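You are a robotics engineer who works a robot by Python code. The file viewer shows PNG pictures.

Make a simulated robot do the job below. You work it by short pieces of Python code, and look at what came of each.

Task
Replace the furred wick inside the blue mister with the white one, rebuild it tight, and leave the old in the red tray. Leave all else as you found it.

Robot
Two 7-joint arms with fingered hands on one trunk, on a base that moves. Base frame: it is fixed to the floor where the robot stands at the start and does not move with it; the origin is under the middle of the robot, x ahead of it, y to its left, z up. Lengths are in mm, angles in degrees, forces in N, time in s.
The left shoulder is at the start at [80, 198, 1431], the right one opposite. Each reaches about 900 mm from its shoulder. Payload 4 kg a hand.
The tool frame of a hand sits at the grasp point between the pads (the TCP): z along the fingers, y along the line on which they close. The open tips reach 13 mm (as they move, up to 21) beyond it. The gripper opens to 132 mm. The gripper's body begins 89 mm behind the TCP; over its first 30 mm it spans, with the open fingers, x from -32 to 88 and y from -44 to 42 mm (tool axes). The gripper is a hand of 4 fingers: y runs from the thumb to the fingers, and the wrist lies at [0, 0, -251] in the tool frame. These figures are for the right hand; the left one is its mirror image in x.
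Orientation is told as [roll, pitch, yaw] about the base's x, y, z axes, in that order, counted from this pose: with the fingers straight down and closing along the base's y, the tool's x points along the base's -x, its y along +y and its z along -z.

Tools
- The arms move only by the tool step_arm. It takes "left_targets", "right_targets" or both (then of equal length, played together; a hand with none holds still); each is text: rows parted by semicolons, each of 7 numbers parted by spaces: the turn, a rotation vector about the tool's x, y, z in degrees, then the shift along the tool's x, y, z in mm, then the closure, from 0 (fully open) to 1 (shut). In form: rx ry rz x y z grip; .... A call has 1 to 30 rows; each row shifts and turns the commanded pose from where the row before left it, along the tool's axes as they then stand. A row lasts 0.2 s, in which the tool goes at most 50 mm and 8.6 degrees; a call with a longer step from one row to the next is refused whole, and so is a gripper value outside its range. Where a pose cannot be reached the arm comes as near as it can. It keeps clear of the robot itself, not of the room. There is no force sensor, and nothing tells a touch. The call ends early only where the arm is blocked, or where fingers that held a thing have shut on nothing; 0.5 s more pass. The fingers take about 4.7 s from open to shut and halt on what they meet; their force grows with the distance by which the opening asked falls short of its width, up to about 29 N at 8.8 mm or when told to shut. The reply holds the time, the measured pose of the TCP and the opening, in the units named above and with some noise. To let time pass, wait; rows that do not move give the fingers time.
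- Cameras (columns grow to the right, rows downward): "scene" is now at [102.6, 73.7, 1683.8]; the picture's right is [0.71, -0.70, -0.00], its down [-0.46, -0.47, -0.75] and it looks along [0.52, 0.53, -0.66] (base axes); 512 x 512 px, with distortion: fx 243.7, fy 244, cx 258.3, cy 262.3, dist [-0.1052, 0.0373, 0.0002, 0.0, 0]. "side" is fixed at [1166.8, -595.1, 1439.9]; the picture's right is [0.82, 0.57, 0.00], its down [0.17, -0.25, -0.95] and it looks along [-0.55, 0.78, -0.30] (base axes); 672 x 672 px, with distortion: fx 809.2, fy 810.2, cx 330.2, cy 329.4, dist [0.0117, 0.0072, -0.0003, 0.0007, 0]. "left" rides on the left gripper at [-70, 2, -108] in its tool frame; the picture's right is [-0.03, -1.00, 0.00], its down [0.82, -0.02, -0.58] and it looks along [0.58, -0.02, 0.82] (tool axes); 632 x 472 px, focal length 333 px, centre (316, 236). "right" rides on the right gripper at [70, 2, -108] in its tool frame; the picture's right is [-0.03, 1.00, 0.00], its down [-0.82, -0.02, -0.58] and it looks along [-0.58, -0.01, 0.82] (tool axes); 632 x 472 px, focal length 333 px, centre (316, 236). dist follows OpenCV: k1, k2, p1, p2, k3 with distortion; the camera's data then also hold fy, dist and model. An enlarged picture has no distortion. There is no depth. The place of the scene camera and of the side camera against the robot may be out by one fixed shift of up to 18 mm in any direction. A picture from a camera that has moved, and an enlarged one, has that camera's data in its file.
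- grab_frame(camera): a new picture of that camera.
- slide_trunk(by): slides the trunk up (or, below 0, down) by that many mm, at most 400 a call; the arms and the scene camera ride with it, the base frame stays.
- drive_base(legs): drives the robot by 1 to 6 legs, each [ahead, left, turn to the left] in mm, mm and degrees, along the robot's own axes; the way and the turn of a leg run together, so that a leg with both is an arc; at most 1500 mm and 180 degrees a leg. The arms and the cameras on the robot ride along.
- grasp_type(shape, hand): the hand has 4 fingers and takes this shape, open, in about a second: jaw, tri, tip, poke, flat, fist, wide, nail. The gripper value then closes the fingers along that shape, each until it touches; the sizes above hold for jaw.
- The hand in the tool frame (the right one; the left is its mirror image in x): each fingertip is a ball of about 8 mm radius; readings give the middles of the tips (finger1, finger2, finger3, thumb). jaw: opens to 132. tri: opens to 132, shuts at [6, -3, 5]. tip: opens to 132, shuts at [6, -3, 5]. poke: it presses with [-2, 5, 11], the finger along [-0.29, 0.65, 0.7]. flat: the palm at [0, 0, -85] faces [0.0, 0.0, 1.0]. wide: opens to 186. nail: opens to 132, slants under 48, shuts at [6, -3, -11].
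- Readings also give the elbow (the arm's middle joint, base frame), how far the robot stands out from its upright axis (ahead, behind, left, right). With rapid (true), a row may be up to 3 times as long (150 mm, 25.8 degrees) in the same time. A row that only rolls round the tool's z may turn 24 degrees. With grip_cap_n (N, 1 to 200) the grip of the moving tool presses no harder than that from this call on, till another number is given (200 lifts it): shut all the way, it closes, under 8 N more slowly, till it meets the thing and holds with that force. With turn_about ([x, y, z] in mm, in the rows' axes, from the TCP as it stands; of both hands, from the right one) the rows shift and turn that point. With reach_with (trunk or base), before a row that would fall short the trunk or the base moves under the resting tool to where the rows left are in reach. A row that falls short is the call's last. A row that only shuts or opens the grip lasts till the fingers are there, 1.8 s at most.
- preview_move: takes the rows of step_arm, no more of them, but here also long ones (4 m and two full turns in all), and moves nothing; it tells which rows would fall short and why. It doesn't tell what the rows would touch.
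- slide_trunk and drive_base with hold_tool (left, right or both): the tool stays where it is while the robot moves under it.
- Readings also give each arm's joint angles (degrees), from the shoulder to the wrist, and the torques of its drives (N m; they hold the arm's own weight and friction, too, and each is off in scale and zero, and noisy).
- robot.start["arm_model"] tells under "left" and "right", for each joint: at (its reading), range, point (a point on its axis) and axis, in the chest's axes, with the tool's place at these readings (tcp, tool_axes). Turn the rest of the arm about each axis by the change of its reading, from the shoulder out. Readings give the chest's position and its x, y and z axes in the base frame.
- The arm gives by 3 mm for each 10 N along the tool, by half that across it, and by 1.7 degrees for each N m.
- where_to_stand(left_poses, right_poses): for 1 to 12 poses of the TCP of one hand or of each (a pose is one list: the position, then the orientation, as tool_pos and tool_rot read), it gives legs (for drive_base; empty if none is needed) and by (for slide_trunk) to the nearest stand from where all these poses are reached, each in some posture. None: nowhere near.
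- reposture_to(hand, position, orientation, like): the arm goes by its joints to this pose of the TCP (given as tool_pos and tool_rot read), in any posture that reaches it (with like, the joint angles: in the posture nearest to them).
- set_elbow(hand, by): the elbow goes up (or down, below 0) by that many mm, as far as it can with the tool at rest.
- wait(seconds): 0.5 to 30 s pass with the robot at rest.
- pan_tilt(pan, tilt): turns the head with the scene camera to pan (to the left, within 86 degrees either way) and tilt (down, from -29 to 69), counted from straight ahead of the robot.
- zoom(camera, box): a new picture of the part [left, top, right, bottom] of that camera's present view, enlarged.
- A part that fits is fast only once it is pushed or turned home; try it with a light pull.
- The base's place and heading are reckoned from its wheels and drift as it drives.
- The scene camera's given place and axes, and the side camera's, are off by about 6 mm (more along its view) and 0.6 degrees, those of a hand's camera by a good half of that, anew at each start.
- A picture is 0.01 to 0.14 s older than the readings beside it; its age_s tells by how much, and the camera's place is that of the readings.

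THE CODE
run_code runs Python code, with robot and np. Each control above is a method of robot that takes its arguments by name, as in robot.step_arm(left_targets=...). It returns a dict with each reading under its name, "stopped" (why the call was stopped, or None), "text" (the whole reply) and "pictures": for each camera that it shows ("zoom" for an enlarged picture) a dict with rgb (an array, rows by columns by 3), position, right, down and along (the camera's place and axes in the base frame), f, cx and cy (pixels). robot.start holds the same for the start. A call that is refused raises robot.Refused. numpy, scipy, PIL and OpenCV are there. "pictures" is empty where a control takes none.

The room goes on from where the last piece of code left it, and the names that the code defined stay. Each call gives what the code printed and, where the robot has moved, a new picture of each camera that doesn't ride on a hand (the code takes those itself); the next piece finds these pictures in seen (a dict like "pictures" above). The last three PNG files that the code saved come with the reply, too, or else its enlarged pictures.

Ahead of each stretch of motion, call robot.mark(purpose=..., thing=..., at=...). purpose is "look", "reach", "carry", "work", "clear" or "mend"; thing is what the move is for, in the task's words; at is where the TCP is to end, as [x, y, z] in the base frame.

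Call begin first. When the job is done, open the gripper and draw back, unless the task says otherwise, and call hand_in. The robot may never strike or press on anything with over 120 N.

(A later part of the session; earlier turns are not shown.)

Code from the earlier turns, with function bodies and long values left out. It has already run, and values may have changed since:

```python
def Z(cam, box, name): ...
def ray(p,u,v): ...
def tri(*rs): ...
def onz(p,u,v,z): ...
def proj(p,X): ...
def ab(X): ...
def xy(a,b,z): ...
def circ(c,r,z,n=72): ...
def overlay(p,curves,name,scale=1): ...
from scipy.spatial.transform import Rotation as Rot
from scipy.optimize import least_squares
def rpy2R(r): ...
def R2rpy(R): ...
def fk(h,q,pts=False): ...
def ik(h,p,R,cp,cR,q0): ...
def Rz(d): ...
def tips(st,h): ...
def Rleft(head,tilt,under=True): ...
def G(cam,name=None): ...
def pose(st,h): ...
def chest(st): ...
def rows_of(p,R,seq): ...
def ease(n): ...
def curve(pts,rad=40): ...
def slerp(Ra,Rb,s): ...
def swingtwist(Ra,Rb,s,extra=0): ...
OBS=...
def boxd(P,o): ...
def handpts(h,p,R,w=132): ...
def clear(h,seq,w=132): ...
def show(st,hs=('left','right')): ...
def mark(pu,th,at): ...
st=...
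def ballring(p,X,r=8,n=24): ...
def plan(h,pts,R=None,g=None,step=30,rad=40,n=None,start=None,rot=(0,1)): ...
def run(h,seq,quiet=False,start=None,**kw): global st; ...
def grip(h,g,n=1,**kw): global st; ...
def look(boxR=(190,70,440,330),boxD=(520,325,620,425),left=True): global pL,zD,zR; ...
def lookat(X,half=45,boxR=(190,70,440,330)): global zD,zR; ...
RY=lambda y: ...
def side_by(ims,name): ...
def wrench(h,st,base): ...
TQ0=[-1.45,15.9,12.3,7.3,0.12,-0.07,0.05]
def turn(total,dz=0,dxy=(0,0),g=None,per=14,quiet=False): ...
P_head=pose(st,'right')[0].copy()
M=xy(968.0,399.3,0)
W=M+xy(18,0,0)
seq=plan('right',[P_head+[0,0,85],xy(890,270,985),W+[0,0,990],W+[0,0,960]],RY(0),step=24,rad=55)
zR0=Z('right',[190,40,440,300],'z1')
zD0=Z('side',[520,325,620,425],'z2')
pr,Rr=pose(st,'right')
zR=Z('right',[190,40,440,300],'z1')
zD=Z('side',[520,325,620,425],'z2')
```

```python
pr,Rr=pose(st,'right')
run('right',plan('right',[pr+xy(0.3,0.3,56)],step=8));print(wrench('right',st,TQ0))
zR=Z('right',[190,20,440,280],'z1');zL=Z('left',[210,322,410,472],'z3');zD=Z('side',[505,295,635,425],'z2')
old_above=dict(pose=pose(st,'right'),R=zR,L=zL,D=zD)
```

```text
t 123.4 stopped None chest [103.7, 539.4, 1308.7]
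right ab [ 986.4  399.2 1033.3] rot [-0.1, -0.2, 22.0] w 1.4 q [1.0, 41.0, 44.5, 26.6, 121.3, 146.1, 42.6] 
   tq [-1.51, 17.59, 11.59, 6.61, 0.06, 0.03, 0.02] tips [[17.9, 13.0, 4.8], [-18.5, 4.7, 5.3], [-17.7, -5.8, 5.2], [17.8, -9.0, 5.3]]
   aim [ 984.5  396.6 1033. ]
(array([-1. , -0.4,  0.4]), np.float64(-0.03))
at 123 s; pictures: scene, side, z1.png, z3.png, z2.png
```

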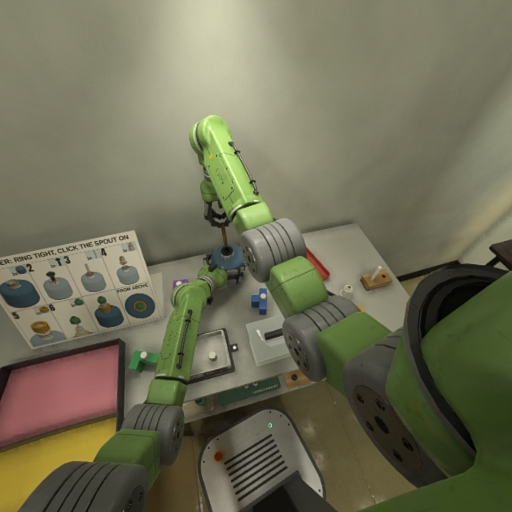

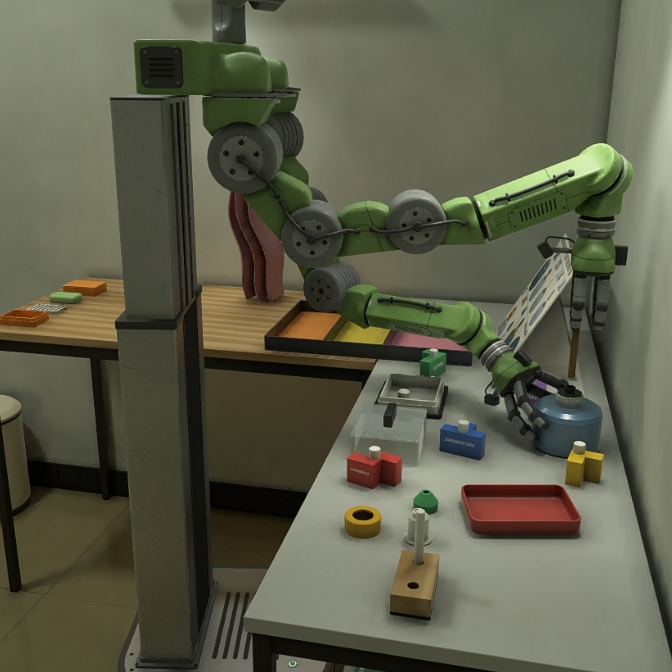

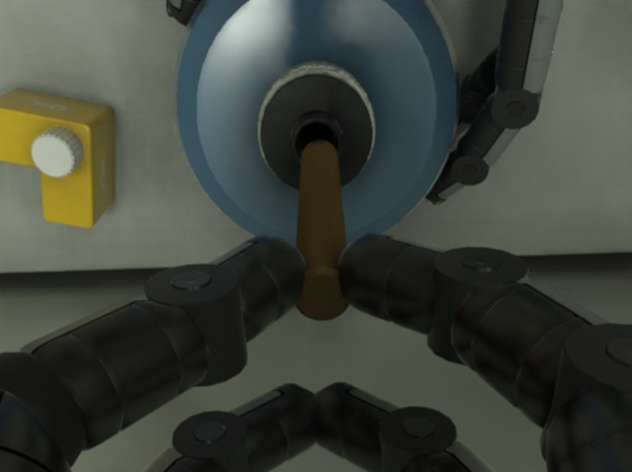

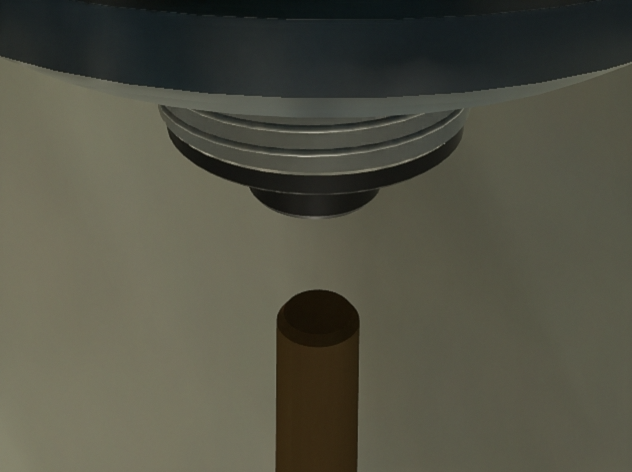

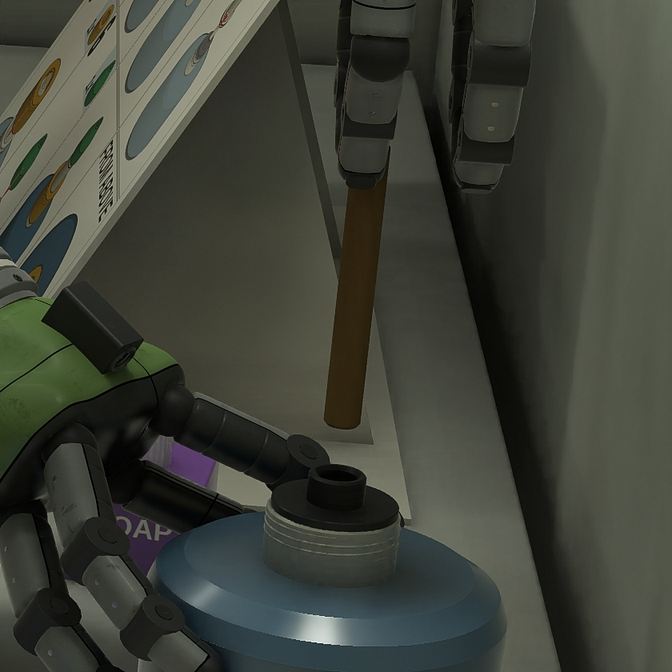

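```python
holder_L=zL
TC=xy(891,127,0);tu=Rz(22+12.5)@np.array([1.,0,0])
def Rtilt(t): return RY(12.5)@Rot.from_euler('y',-t,degrees=True).as_matrix()
print(Rtilt(35)[:,2]@tu)
foot=TC+52*tu+[0,0,812.0]
Rt=Rtilt(35);pin=np.array([17,2,5.]);bot=np.array([19,2,99.])
pT=foot-Rt@bot;print(ab(pT))
seq=plan('right',[xy(930,280,1030),pT+[0,0,60],pT],Rt,step=20,rad=60,rot=(0.1,0.85))
print(len(seq),clear('right',seq))
print([ab(p+R@bot).round().tolist() for p,R,g in seq])
pv=robot.preview_move(right_targets=rows_of(*pose(st,'right'),seq));print(pv['text'][:200])
if pv['text'].startswith('every row') and Rt[:,2]@tu>0:
    mark('carry','furred wick (to the red tray)',TC-30*tu+[0,0,828])
    run('right',seq)
lookat(TC+[0,0,850],half=75,boxR=(140,0,490,330))
```

```text
0.5735764363510462
[902.  127.4 904. ]
18 {'wall': 21, 'tray': 56}
[[963.0, 392.0, 934.0], [957.0, 379.0, 934.0], [952.0, 364.0, 933.0], [948.0, 348.0, 932.0], [944.0, 329.0, 931.0], [940.0, 309.0, 928.0], [938.0, 288.0, 925.0], [936.0, 266.0, 919.0], [936.0, 245.0, 912.0], [937.0, 223.0, 904.0], [939.0, 202.0, 896.0], [940.0, 182.0, 888.0], [941.0, 164.0, 879.0], [942.0, 149.0, 867.0], [942.0, 140.0, 852.0], [942.0, 138.0, 836.0], [942.0, 138.0, 822.0], [942.0, 138.0, 812.0]]
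every row is in reach
right fingertips at the last pose, as now bent (base frame): [[771.0, 458.0, 888.0], [800.0, 469.0, 909.0], [806.0, 460.0, 909.0], [783.0, 440.0, 888.0]]
t 127.6 stopped None chest [103.4, 537.9, 1305.7]
right ab [902.4 126.8 905.6] rot [-0.2, -34.4, 34.8] w 1.4 q [40.8, 12.0, 3.2, 105.6, 164.1, 114.1, 17.7] 
   tq [-1.41, 9.75, 9.01, 6.97, 0.4, -0.2, 0.0] tips [[18.7, 11.4, 6.1], [-18.5, 4.7, 5.3], [-17.7, -5.8, 5.2], [17.8, -9.0, 5.3]]
   aim [902.  127.4 904. ]
at 128 s; pictures: scene, side, z2.png, z1.png
```

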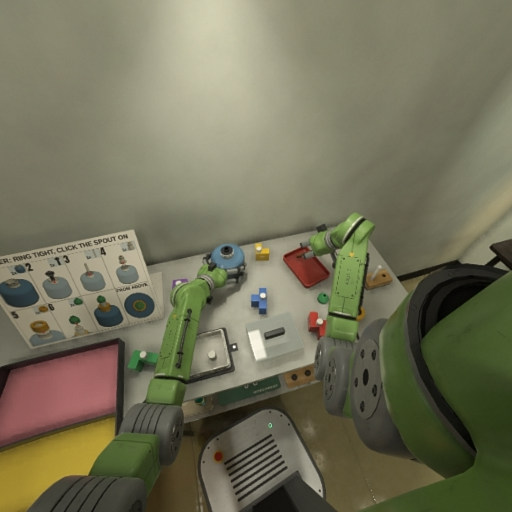

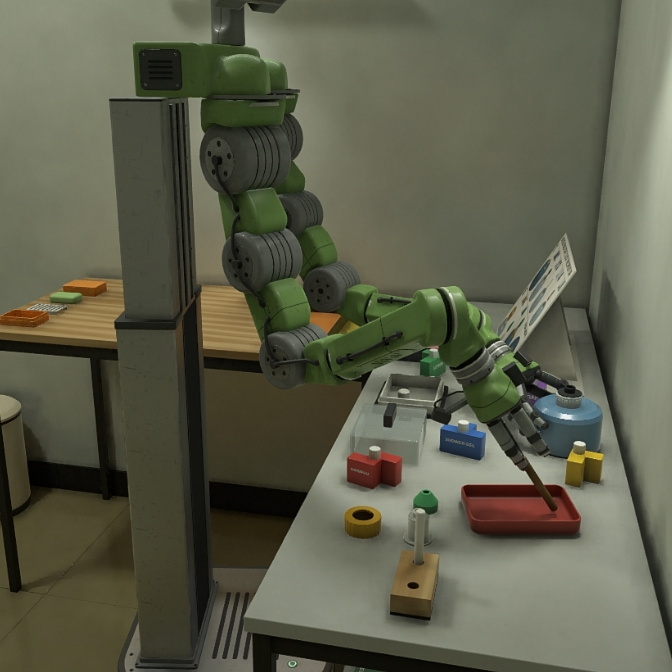

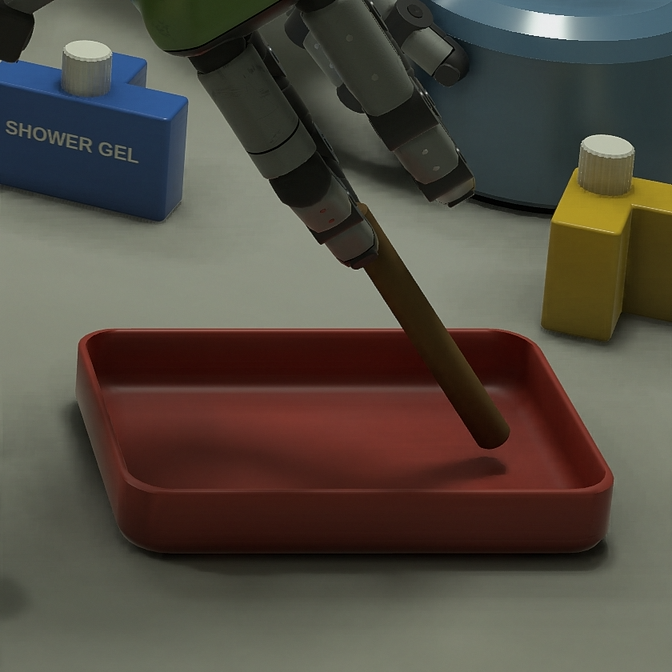

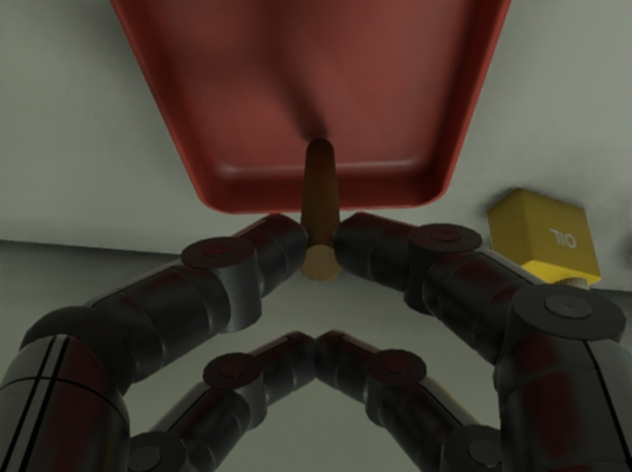

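```python
pr,Rr=pose(st,'right');f0=pr+Rr@bot;print(ab(f0))
seq=[]
for s in ease(11):
    an=np.radians(34+(86.5-34)*s);ft=f0.copy();ft[2]=f0[2]+(808.5-f0[2])*min(1,s*5)+3.0*s
    R=slerp(Rr,Rtilt(22),s);seq.append((ft-94*np.sin(an)*tu+[0,0,94*np.cos(an)]-R@pin,R,.99))
print(ab(seq[-1][0]+seq[-1][1]@pin),clear('right',seq))
pv=robot.preview_move(right_targets=rows_of(pr,Rr,seq));print(pv['text'][:200])
if pv['text'].startswith('every row'): run('right',seq)
lookat(TC+[0,0,850],half=75,boxR=(140,0,490,400))
```

```text
[941.3 137.3 813.2]
[849.7 117.  817.2] {'table': 6, 'tray': -8, 'spout': 48, 'head': 49}
right hand would fall short: row 1 (row 1: joint 5 at its end (1 is at the shoulder); short by 8.0 mm and 0.0 degrees; another posture of the arm reaches the last pose; with reach_with the robot looks
at 128 s; pictures: scene, side, z2.png, z1.png
```

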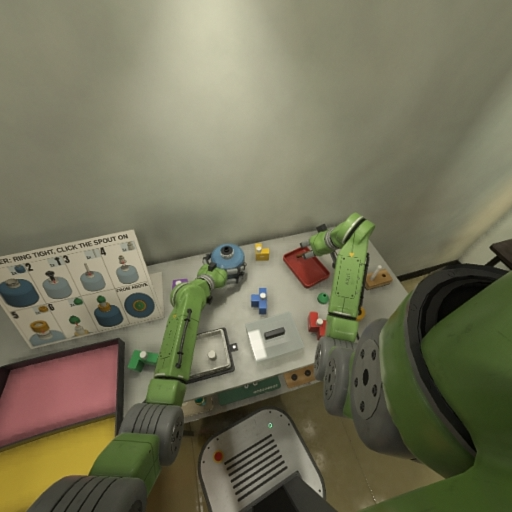

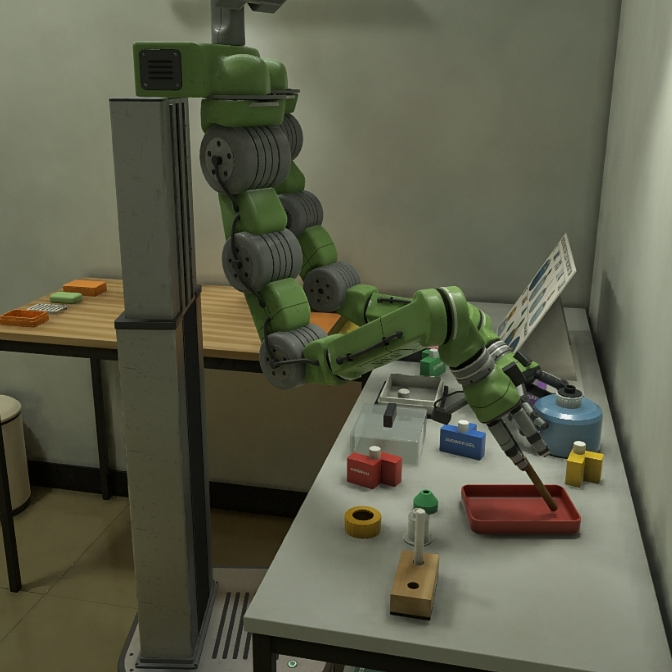

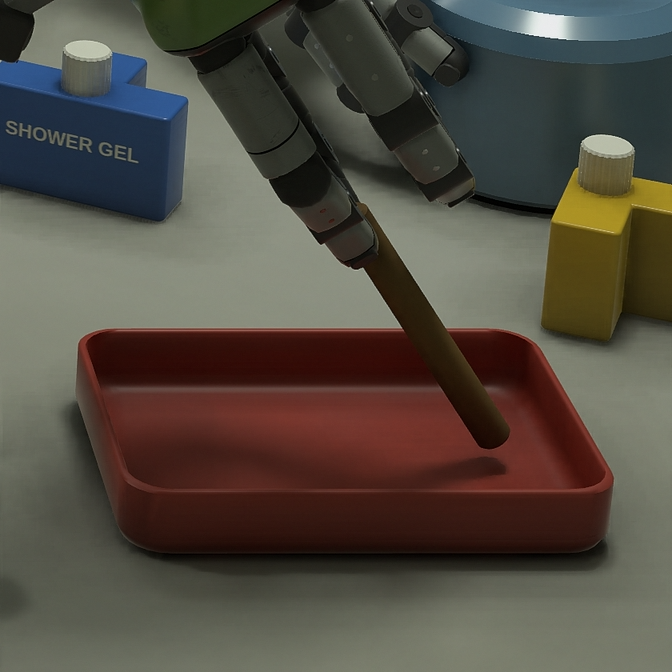

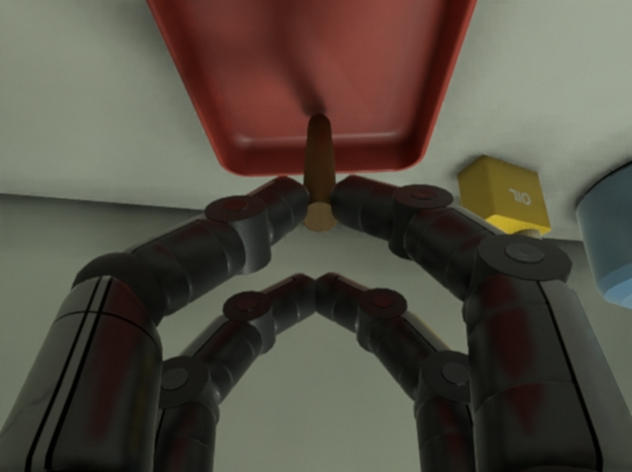

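```python
def layseq(k):
    seq=[]
    for i,s in enumerate(ease(11)):
        an=np.radians(34+(86.5-34)*s);ft=f0.copy();ft[2]=f0[2]+(808.5-f0[2])*min(1,s*8)+3.0*s
        R=slerp(Rr,Rtilt(20),min(1,(i+1)/k));seq.append((ft-94*np.sin(an)*tu+[0,0,94*np.cos(an)]-R@pin,R,.99))
    return seq
for k in (8,5,3):
    seq=layseq(k);pv=robot.preview_move(right_targets=rows_of(pr,Rr,seq));print(k,pv['text'][:200])
    if pv['text'].startswith('every row'): run('right',seq);break
lookat(TC+[0,0,850],half=75,boxR=(140,0,490,400))
```

```text
8 every row is in reach
right fingertips at the last pose, as now bent (base frame): [[737.0, 434.0, 813.0], [768.0, 447.0, 826.0], [775.0, 438.0, 826.0], [749.0, 417.0, 813.0]]
t 130.3 stopped None chest [103.2, 538.1, 1305.7]
right ab [860.4 119.1 823.3] rot [0.5, -20.5, 34.5] w 5.2 q [39.9, 11.9, 0.9, 97.9, 154.5, 116.4, 14.0] 
   tq [-1.53, 9.69, 7.95, 6.46, 0.13, -0.29, 0.12] tips [[18.3, 9.7, 3.6], [-18.3, 6.4, 4.3], [-18.0, -7.8, 3.8], [18.3, -5.8, 3.4]]
   aim [864.1 118.1 827.8]
at 130 s; pictures: scene, side, z2.png, z1.png
```

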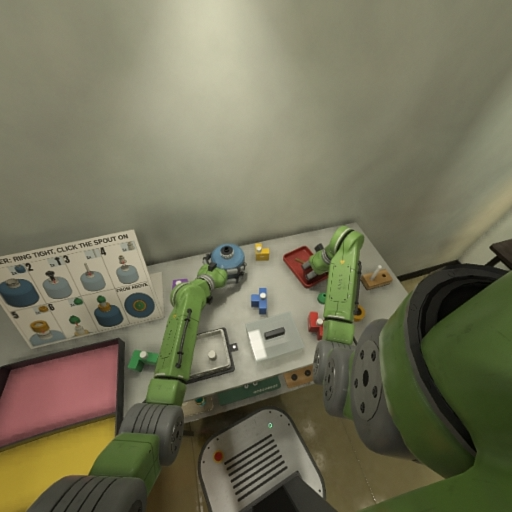

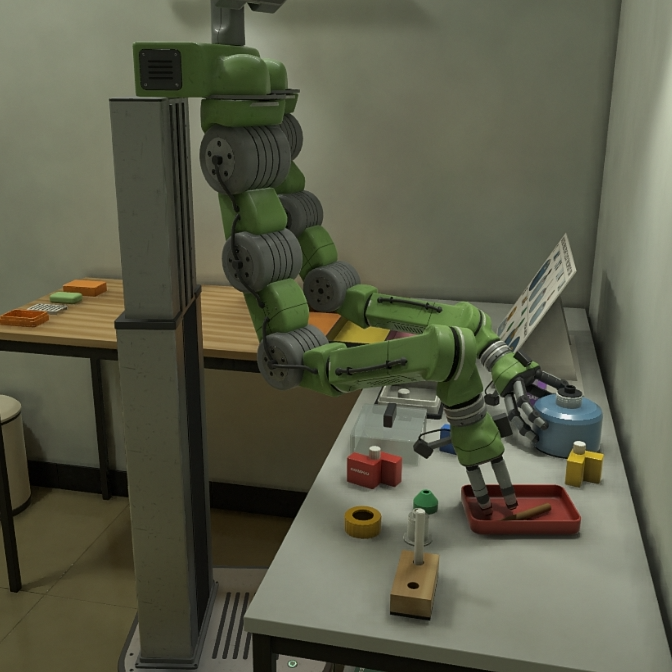

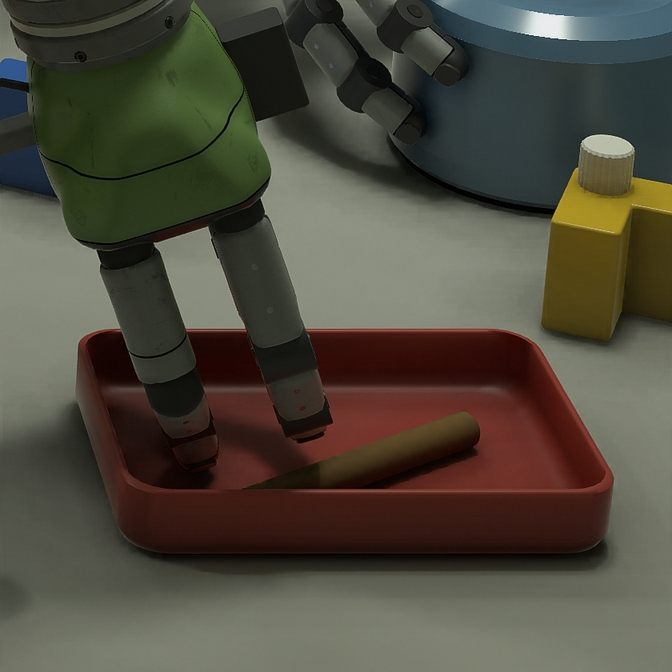

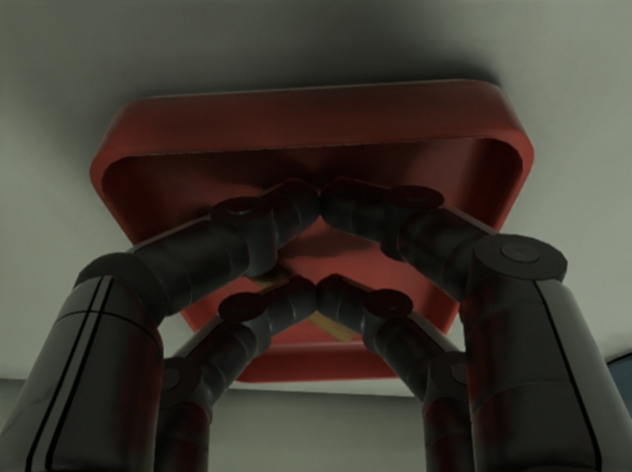

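```python
pr,Rr=pose(st,'right')
NW=xy(761,-76,0)
seq=plan('right',[pr+xy(-12,-3,70),xy(815,20,965),NW+xy(18,0,960),NW+xy(18,0,932)],RY(0),g=0.76,step=20,rad=45,rot=(0.1,0.85))
print(len(seq),clear('right',seq))
pv=robot.preview_move(right_targets=rows_of(pr,Rr,seq));print(pv['text'][:200])
if pv['text'].startswith('every row'):
    mark('reach','white wick',NW+xy(18,0,902))
    run('right',seq+[seq[-1]])
lookat(NW+[0,0,890],half=60,boxR=(190,40,440,300))
overlay(zR,[circ(NW,r,z,30) for r,z in [(5,907),(7.5,833)]]+ballring(zR,tips(st,'right')),'z1',1.5)
Z('scene',[275,235,335,295],'z3');
```

```text
16 {'table': 12, 'tray': -8, 'spout': 48, 'wick': 17, 'head': 54}
every row is in reach
right fingertips at the last pose, as now bent (base frame): [[733.0, 223.0, 930.0], [767.0, 234.0, 929.0], [772.0, 222.0, 929.0], [738.0, 209.0, 930.0]]
t 134.1 stopped None chest [105.4, 537.9, 1306.9]
right ab [778.5 -76.7 932.5] rot [-0.2, -0.2, 22.1] w 32.6 q [57.3, 15.7, 48.7, 47.7, 121.7, 145.7, -13.2] 
   tq [-1.62, 13.36, 12.01, 7.03, 0.03, -0.08, 0.06] tips [[17.9, 23.5, 5.4], [-18.0, 24.2, 5.1], [-17.6, -23.6, 5.2], [18.3, -24.1, 4.9]]
   aim [779. -76. 932.]
at 134 s; pictures: scene, side, z2.png, z1.png, z3.png
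```

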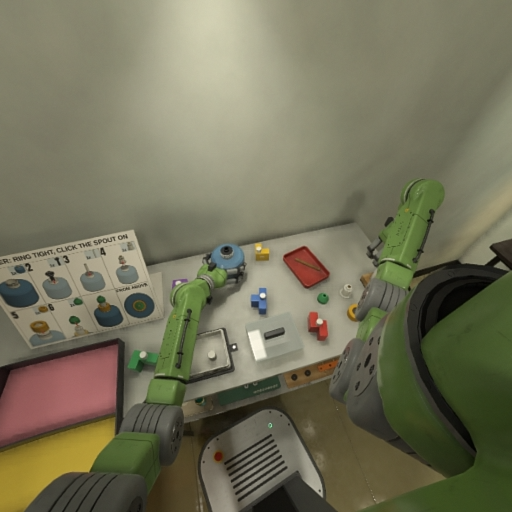

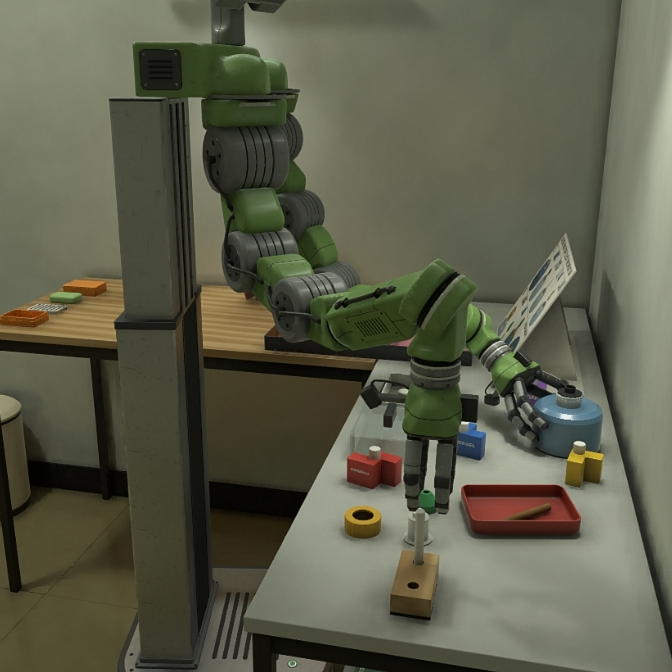

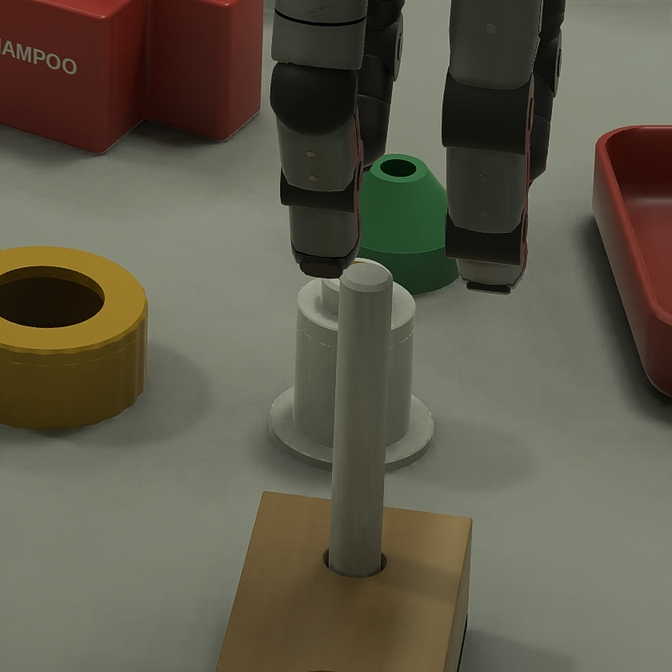

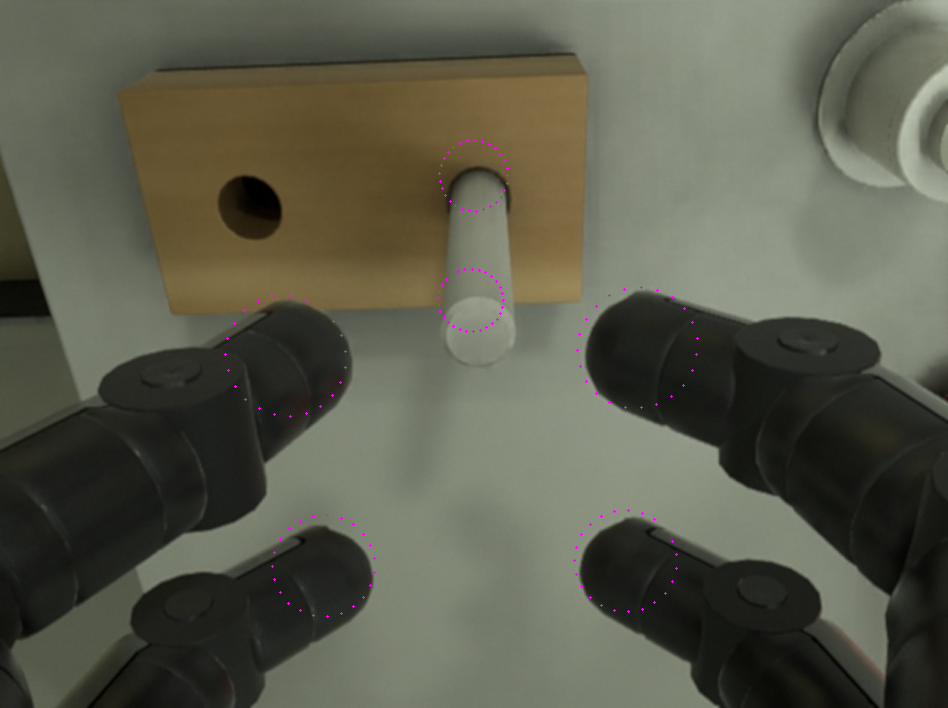

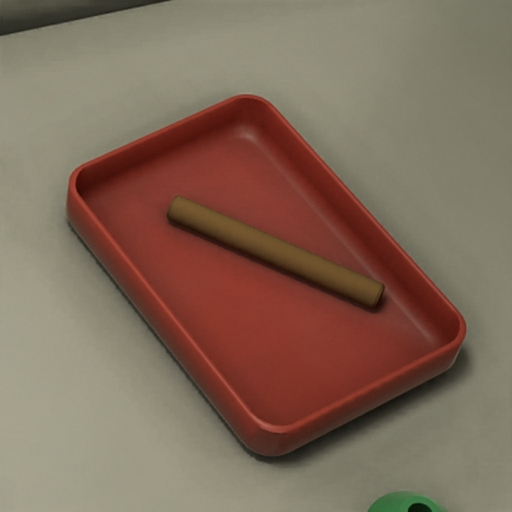

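```python
pr,Rr=pose(st,'right')
run('right',plan('right',[pr+xy(5.3,-0.3,-12),pr+xy(5.3,-0.3,-31)],RY(0),g=0.8,step=6,rad=8))
lookat(NW+[0,0,900],half=45,boxR=(190,40,440,300))
```

```text
t 135.8 stopped None chest [105.5, 537.9, 1306.9]
right ab [786.4 -77.8 903.5] rot [0.0, -0.1, 21.8] w 26.9 q [56.7, 18.1, 41.3, 49.3, 126.6, 139.3, -7.7] 
   tq [-0.68, 13.47, 11.49, 7.49, 0.19, -0.14, 0.08] tips [[18.1, 20.8, 5.1], [-17.6, 20.9, 5.2], [-18.1, -21.3, 4.7], [18.4, -21.0, 5.1]]
   aim [783.8 -77.  901.5]
at 136 s; pictures: scene, side, z2.png, z1.png
```

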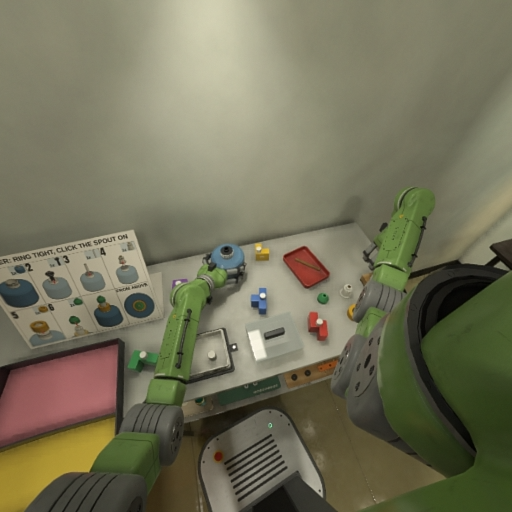

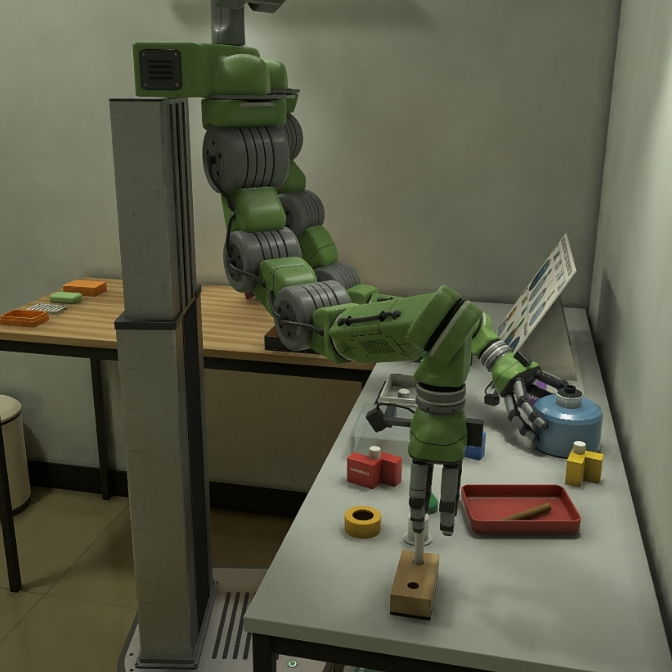

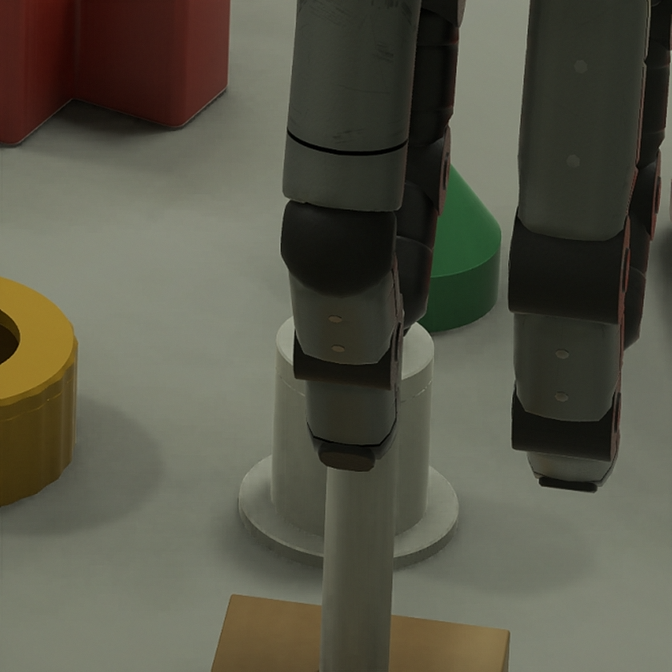

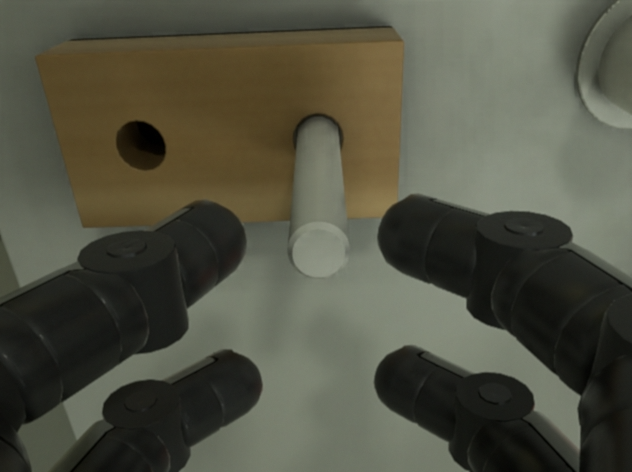

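```python
grip('right',0.99,grip_cap_n=12)
zR0=Z('right',[190,40,440,300],'z1')
new_grip=pose(st,'right');ft=np.array(st['right_fingertips'])
if ft[0,1]-ft[3,1]>19:
    pr,Rr=pose(st,'right')
    mark('carry','white wick (into the holder)',W+[0,0,935])
    run('right',plan('right',[pr+[0,0,48]],step=7))
lookat(NW+[0,0,900],half=65,boxR=(190,40,440,300))
side_by([zR0['rgb'],zR['rgb']],'z1')
```

```text
t 137.6 stopped None chest [105.4, 537.8, 1306.9]
right ab [785.4 -77.2 903.5] rot [0.0, -0.1, 21.8] w 5.8 q [56.8, 18.0, 41.3, 49.3, 126.6, 139.2, -7.7] 
   tq [-1.81, 13.83, 11.59, 7.23, 0.07, -0.04, 0.08] tips [[17.7, 12.1, 4.0], [-18.1, 5.1, 4.2], [-18.3, -5.6, 4.1], [18.1, -11.4, 4.7]]
t 139.4 stopped None chest [105.5, 537.9, 1306.9]
right ab [787.8 -79.6 951.4] rot [0.0, -0.1, 21.8] w 5.8 q [56.8, 18.3, 50.1, 44.7, 119.5, 148.5, -15.0] 
   tq [-1.39, 14.6, 11.89, 6.7, 0.05, -0.03, 0.0] tips [[17.7, 12.1, 4.0], [-18.1, 5.1, 4.2], [-18.3, -5.6, 4.1], [18.1, -11.4, 4.7]]
   aim [785.4 -77.2 951.5]
at 139 s; pictures: scene, side, z2.png, z1.png
```

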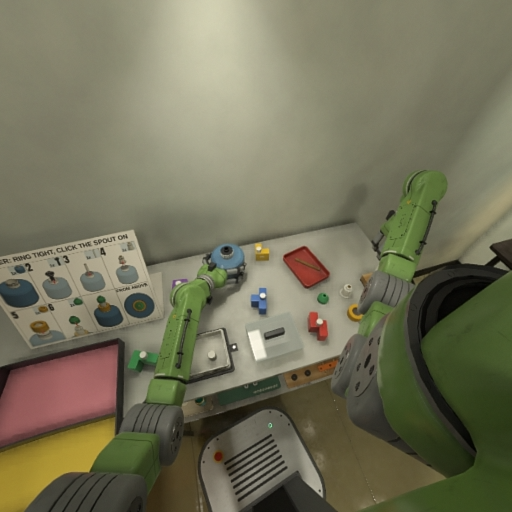

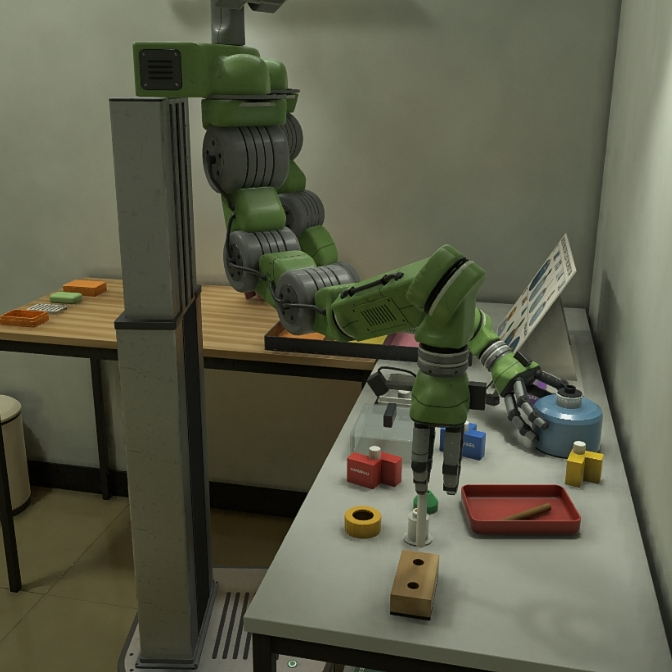

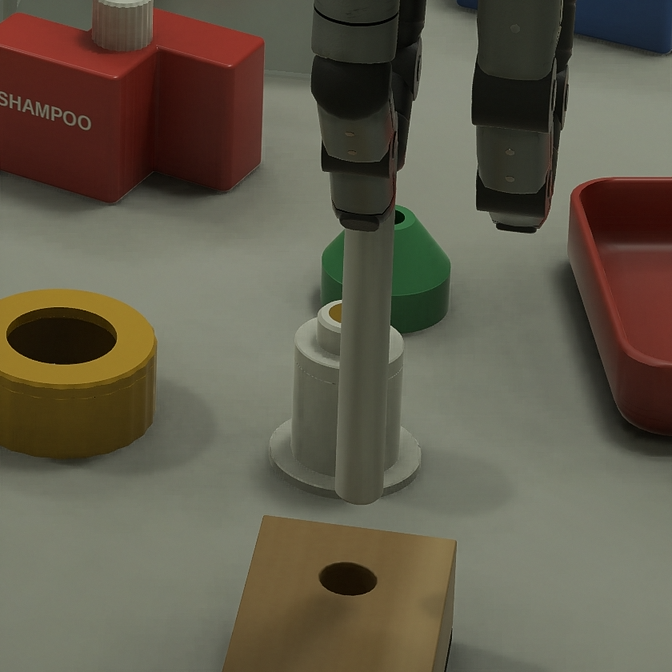

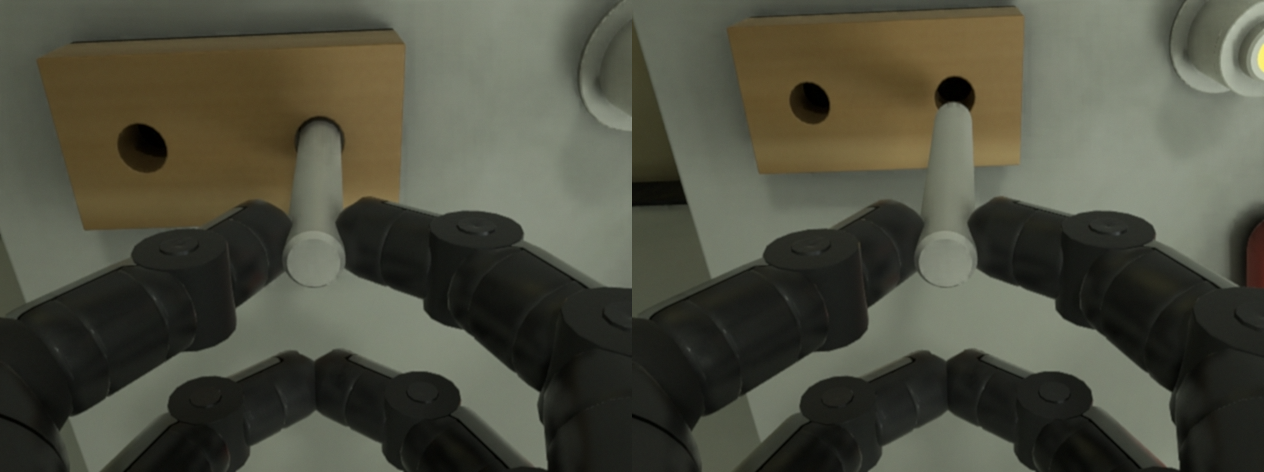

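```python
pr,Rr=pose(st,'right')
Rw=RY(0)@Rot.from_euler('x',1.4,degrees=True).as_matrix()
nb=np.array([17.5,2.7,96.]);print(Rw@np.array([0,2.4,100]))
H=xy(968.0,399.6,0)
tp=H+[0,0,929]-Rw@nb;print(ab(tp))
seq=plan('right',[pr+xy(15,25,55),xy(930,270,1042),tp+[0,0,16],tp],Rw,step=22,rad=60,rot=(0.1,0.85))
print(len(seq),clear('right',seq));print([ab(p+R@nb).round().tolist() for p,R,g in seq])
run('right',seq+[seq[-1]])
def look3():
    global zR,zL,zD
    zR=Z('right',[190,20,440,280],'z1');zL=Z('left',[210,322,410,472],'z3');zD=Z('side',[520,315,620,415],'z2')
look3()
```

```text
[ 1.64580559e-02 -4.07351178e-02 -1.00028786e+02]
[ 985.5  399.2 1025. ]
26 {'wall': 16, 'wick': 40}
[[773.0, -72.0, 865.0], [776.0, -67.0, 877.0], [780.0, -60.0, 890.0], [786.0, -47.0, 901.0], [794.0, -31.0, 909.0], [801.0, -12.0, 914.0], [810.0, 9.0, 917.0], [818.0, 32.0, 920.0], [828.0, 55.0, 922.0], [837.0, 79.0, 925.0], [846.0, 103.0, 928.0], [856.0, 128.0, 930.0], [866.0, 153.0, 933.0], [876.0, 178.0, 936.0], [886.0, 203.0, 938.0], [896.0, 228.0, 941.0], [905.0, 252.0, 943.0], [915.0, 275.0, 944.0], [924.0, 297.0, 945.0], [933.0, 318.0, 946.0], [941.0, 337.0, 946.0], [949.0, 356.0, 945.0], [956.0, 372.0, 944.0], [962.0, 386.0, 943.0], [967.0, 398.0, 939.0], [968.0, 400.0, 929.0]]
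t 145.0 stopped None chest [104.4, 538.3, 1306.6]
right ab [ 984.2  401.4 1024.3] rot [-1.0, 0.2, 21.8] w 5.8 q [0.2, 41.0, 44.3, 25.6, 121.5, 144.5, 44.6] 
   tq [-1.35, 16.91, 12.42, 7.11, 0.11, -0.08, 0.09] tips [[17.7, 12.1, 4.0], [-18.1, 5.1, 4.2], [-18.3, -5.6, 4.1], [18.1, -11.4, 4.7]]
   aim [ 985.5  399.2 1025. ]
at 145 s; pictures: scene, side, z1.png, z3.png, z2.png
```

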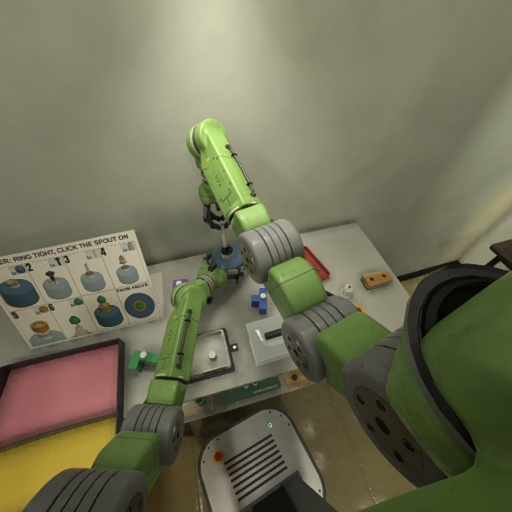

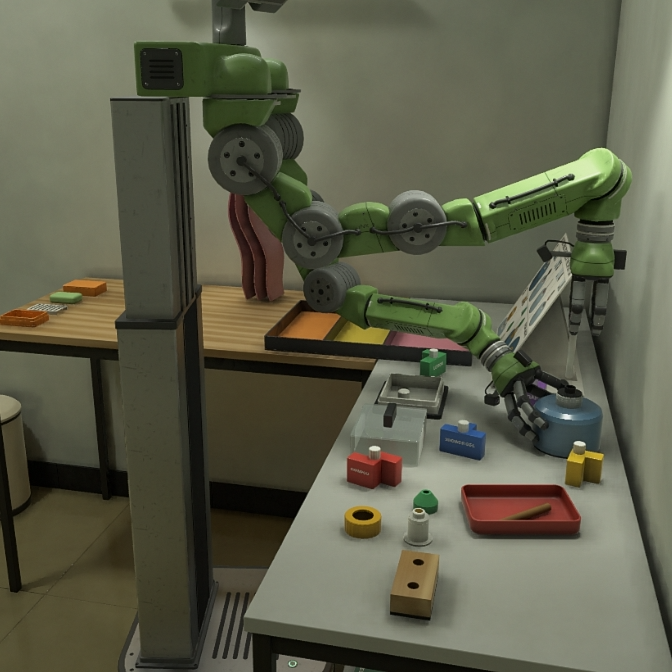

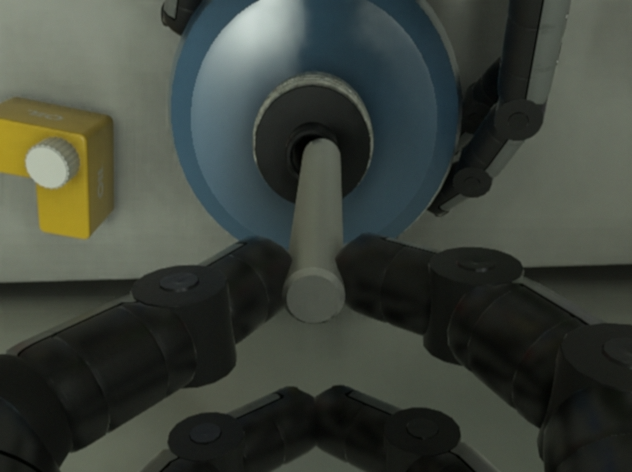

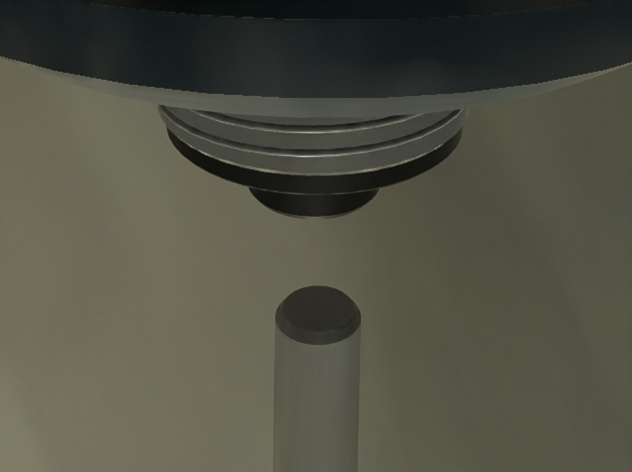

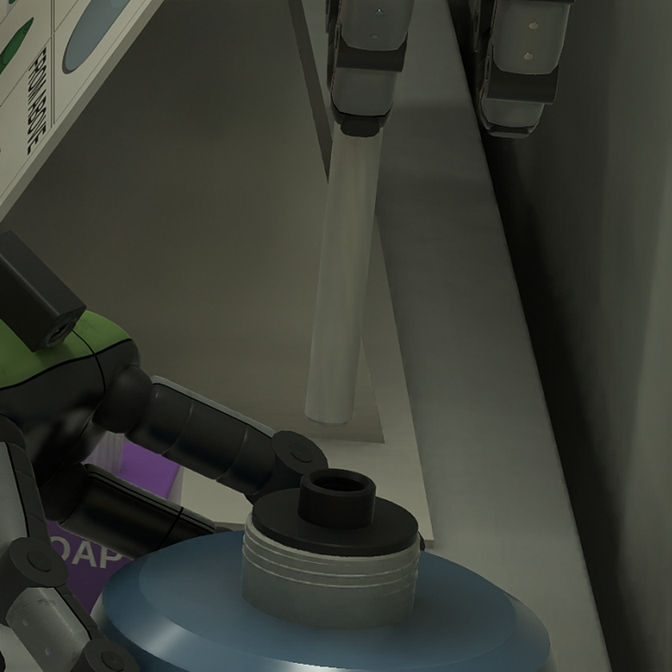

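```python
def rel(obs,ref,z):
    # obs: list of (picture,(u,v) of target ref,(u,v) of thing, weight of v)
    def f(X):
        r=[]
        for p,q0,q1,wv in obs:
            sc=np.linalg.norm(np.array(p['position'])-ref)/p['f']
            e=((proj(p,X)[0]-proj(p,ref)[0])-(np.array(q1)-np.array(q0)))*sc;r+=[e[0],e[1]*wv]
        return np.array(r+[(X[2]-z)*0.01])
    s=least_squares(f,np.array([ref[0],ref[1],z]));return ab(s.x-ref),s.fun.round(2)
Hz=H+[0,0,915.5]
print('foot',rel([(zD,(338,482),(328.5,416),1),(zL,(314,192),(318,309),0),(zR,(312.5,150),(321.5,155),0)],Hz,930))
print('upper side',rel([(zD,(338,482),(356.5,140),1),(zL,(314,192),(315.5,470),0)],Hz,1000))
print('vertical in side',proj(zD,[Hz,Hz+[0,0,90]]),'left',proj(zL,[Hz,Hz+[0,0,18],Hz+[0,0,45]]))
```

```text
foot (array([-3.6,  3.5, 16.8]), array([ 0.08,  0.01, -0.14,  0.  ,  0.12, -0.  ,  0.02]))
upper side (array([-3.1,  4.6, 92.3]), array([-0.  ,  0.  ,  0.  ,  0.  ,  0.08]))
vertical in side [[323.03723813 462.64299116]
 [354.33683168 135.54928726]] left [[323.15662721 181.30232426]
 [320.81001202 298.30029346]
 [317.37992574 469.31816215]]
at 145 s; pictures: none, as the robot has not moved
```

```python
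pr,Rr=pose(st,'right')
d=xy(3.2,-3.1,-12)
run('right',[(pr+d*np.array([s,s,t]),Rr,.99) for s,t in [(0.3,.2),(0.7,.5),(1,.8),(1,1)]])
look3()
```

```text
t 146.2 stopped None chest [104.3, 538.3, 1306.6]
right ab [ 986.7  398.6 1012.3] rot [-1.0, 0.1, 21.8] w 5.8 q [0.7, 41.3, 41.5, 27.1, 123.3, 142.2, 45.9] 
   tq [-2.1, 17.66, 12.13, 6.99, 0.1, -0.07, 0.09] tips [[17.7, 12.1, 4.0], [-18.1, 5.1, 4.2], [-18.3, -5.6, 4.1], [18.1, -11.4, 4.7]]
   aim [ 987.4  398.3 1012.3]
at 146 s; pictures: scene, side, z1.png, z3.png, z2.png
```

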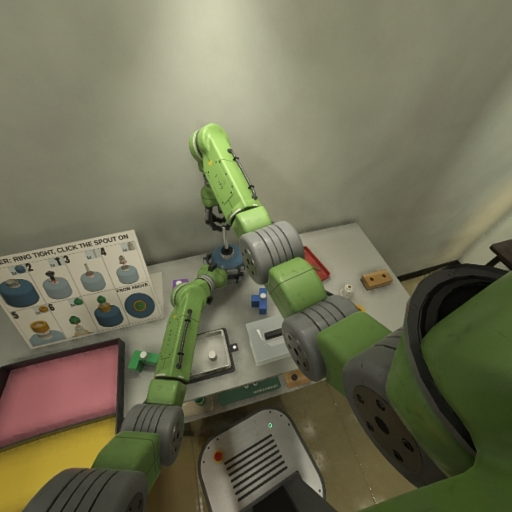

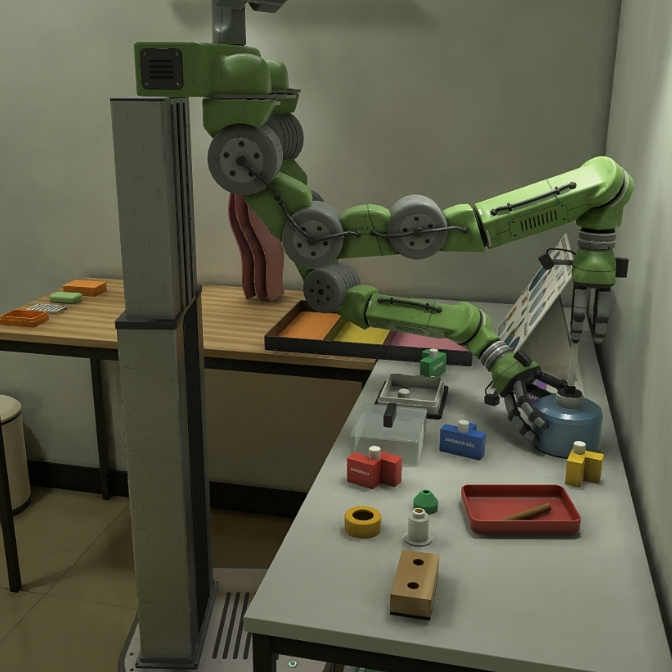

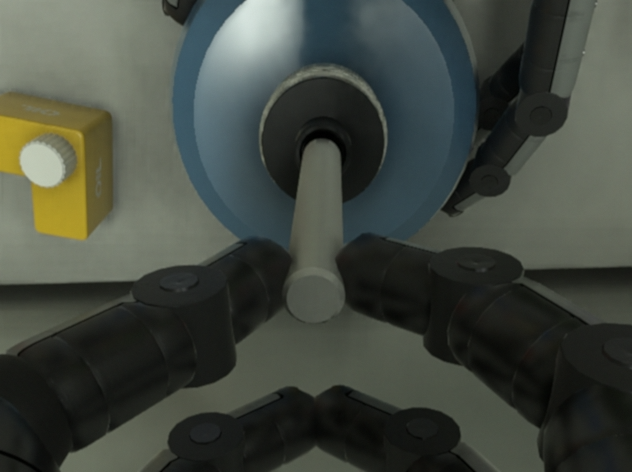

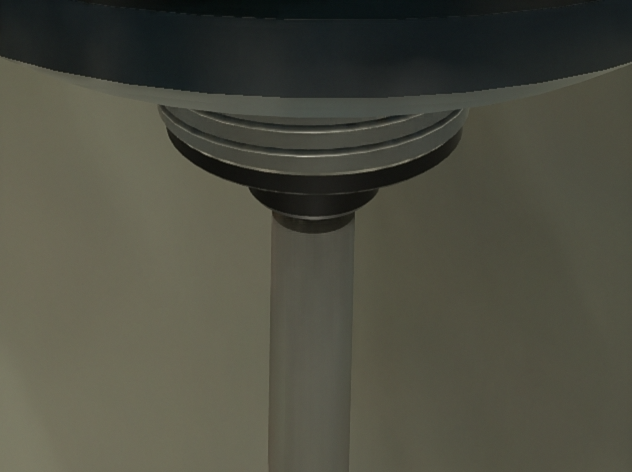

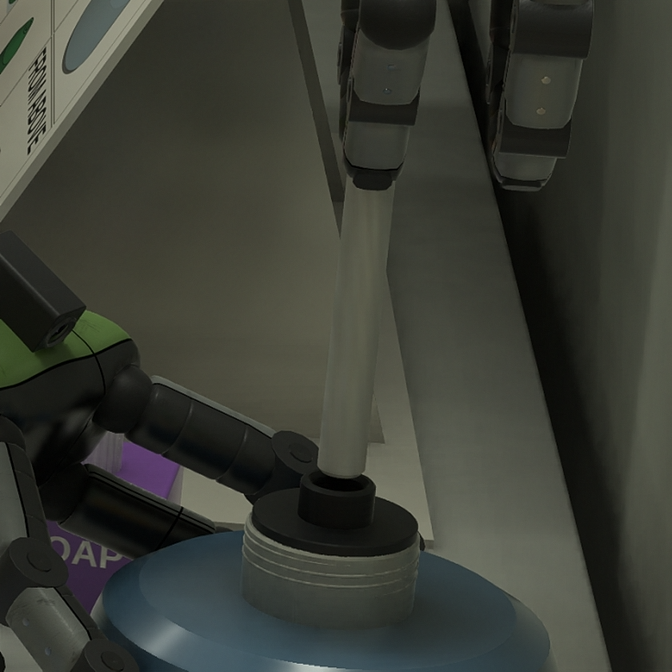

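```python
pr,Rr=pose(st,'right')
run('right',[(pr+xy(-0.4,0.3,0)+[0,0,-z],Rr,.99) for z in (1.5,3.5,6,9,13,18,24)]);print(wrench('right',st,TQ0))
look3()
```

```text
t 147.9 stopped None chest [104.4, 538.3, 1306.6]
right ab [986.4 399.4 988.5] rot [-1.0, 0.2, 21.8] w 5.8 q [0.6, 40.1, 38.3, 29.8, 125.7, 139.1, 48.3] 
   tq [-1.38, 16.54, 12.34, 7.28, 0.18, -0.14, 0.06] tips [[17.7, 12.1, 4.0], [-18.1, 5.1, 4.2], [-18.3, -5.6, 4.1], [18.1, -11.4, 4.7]]
   aim [986.3 398.9 988.3]
(array([0.7, 0.3, 0. ]), np.float64(0.01))
at 148 s; pictures: scene, side, z1.png, z3.png, z2.png
```

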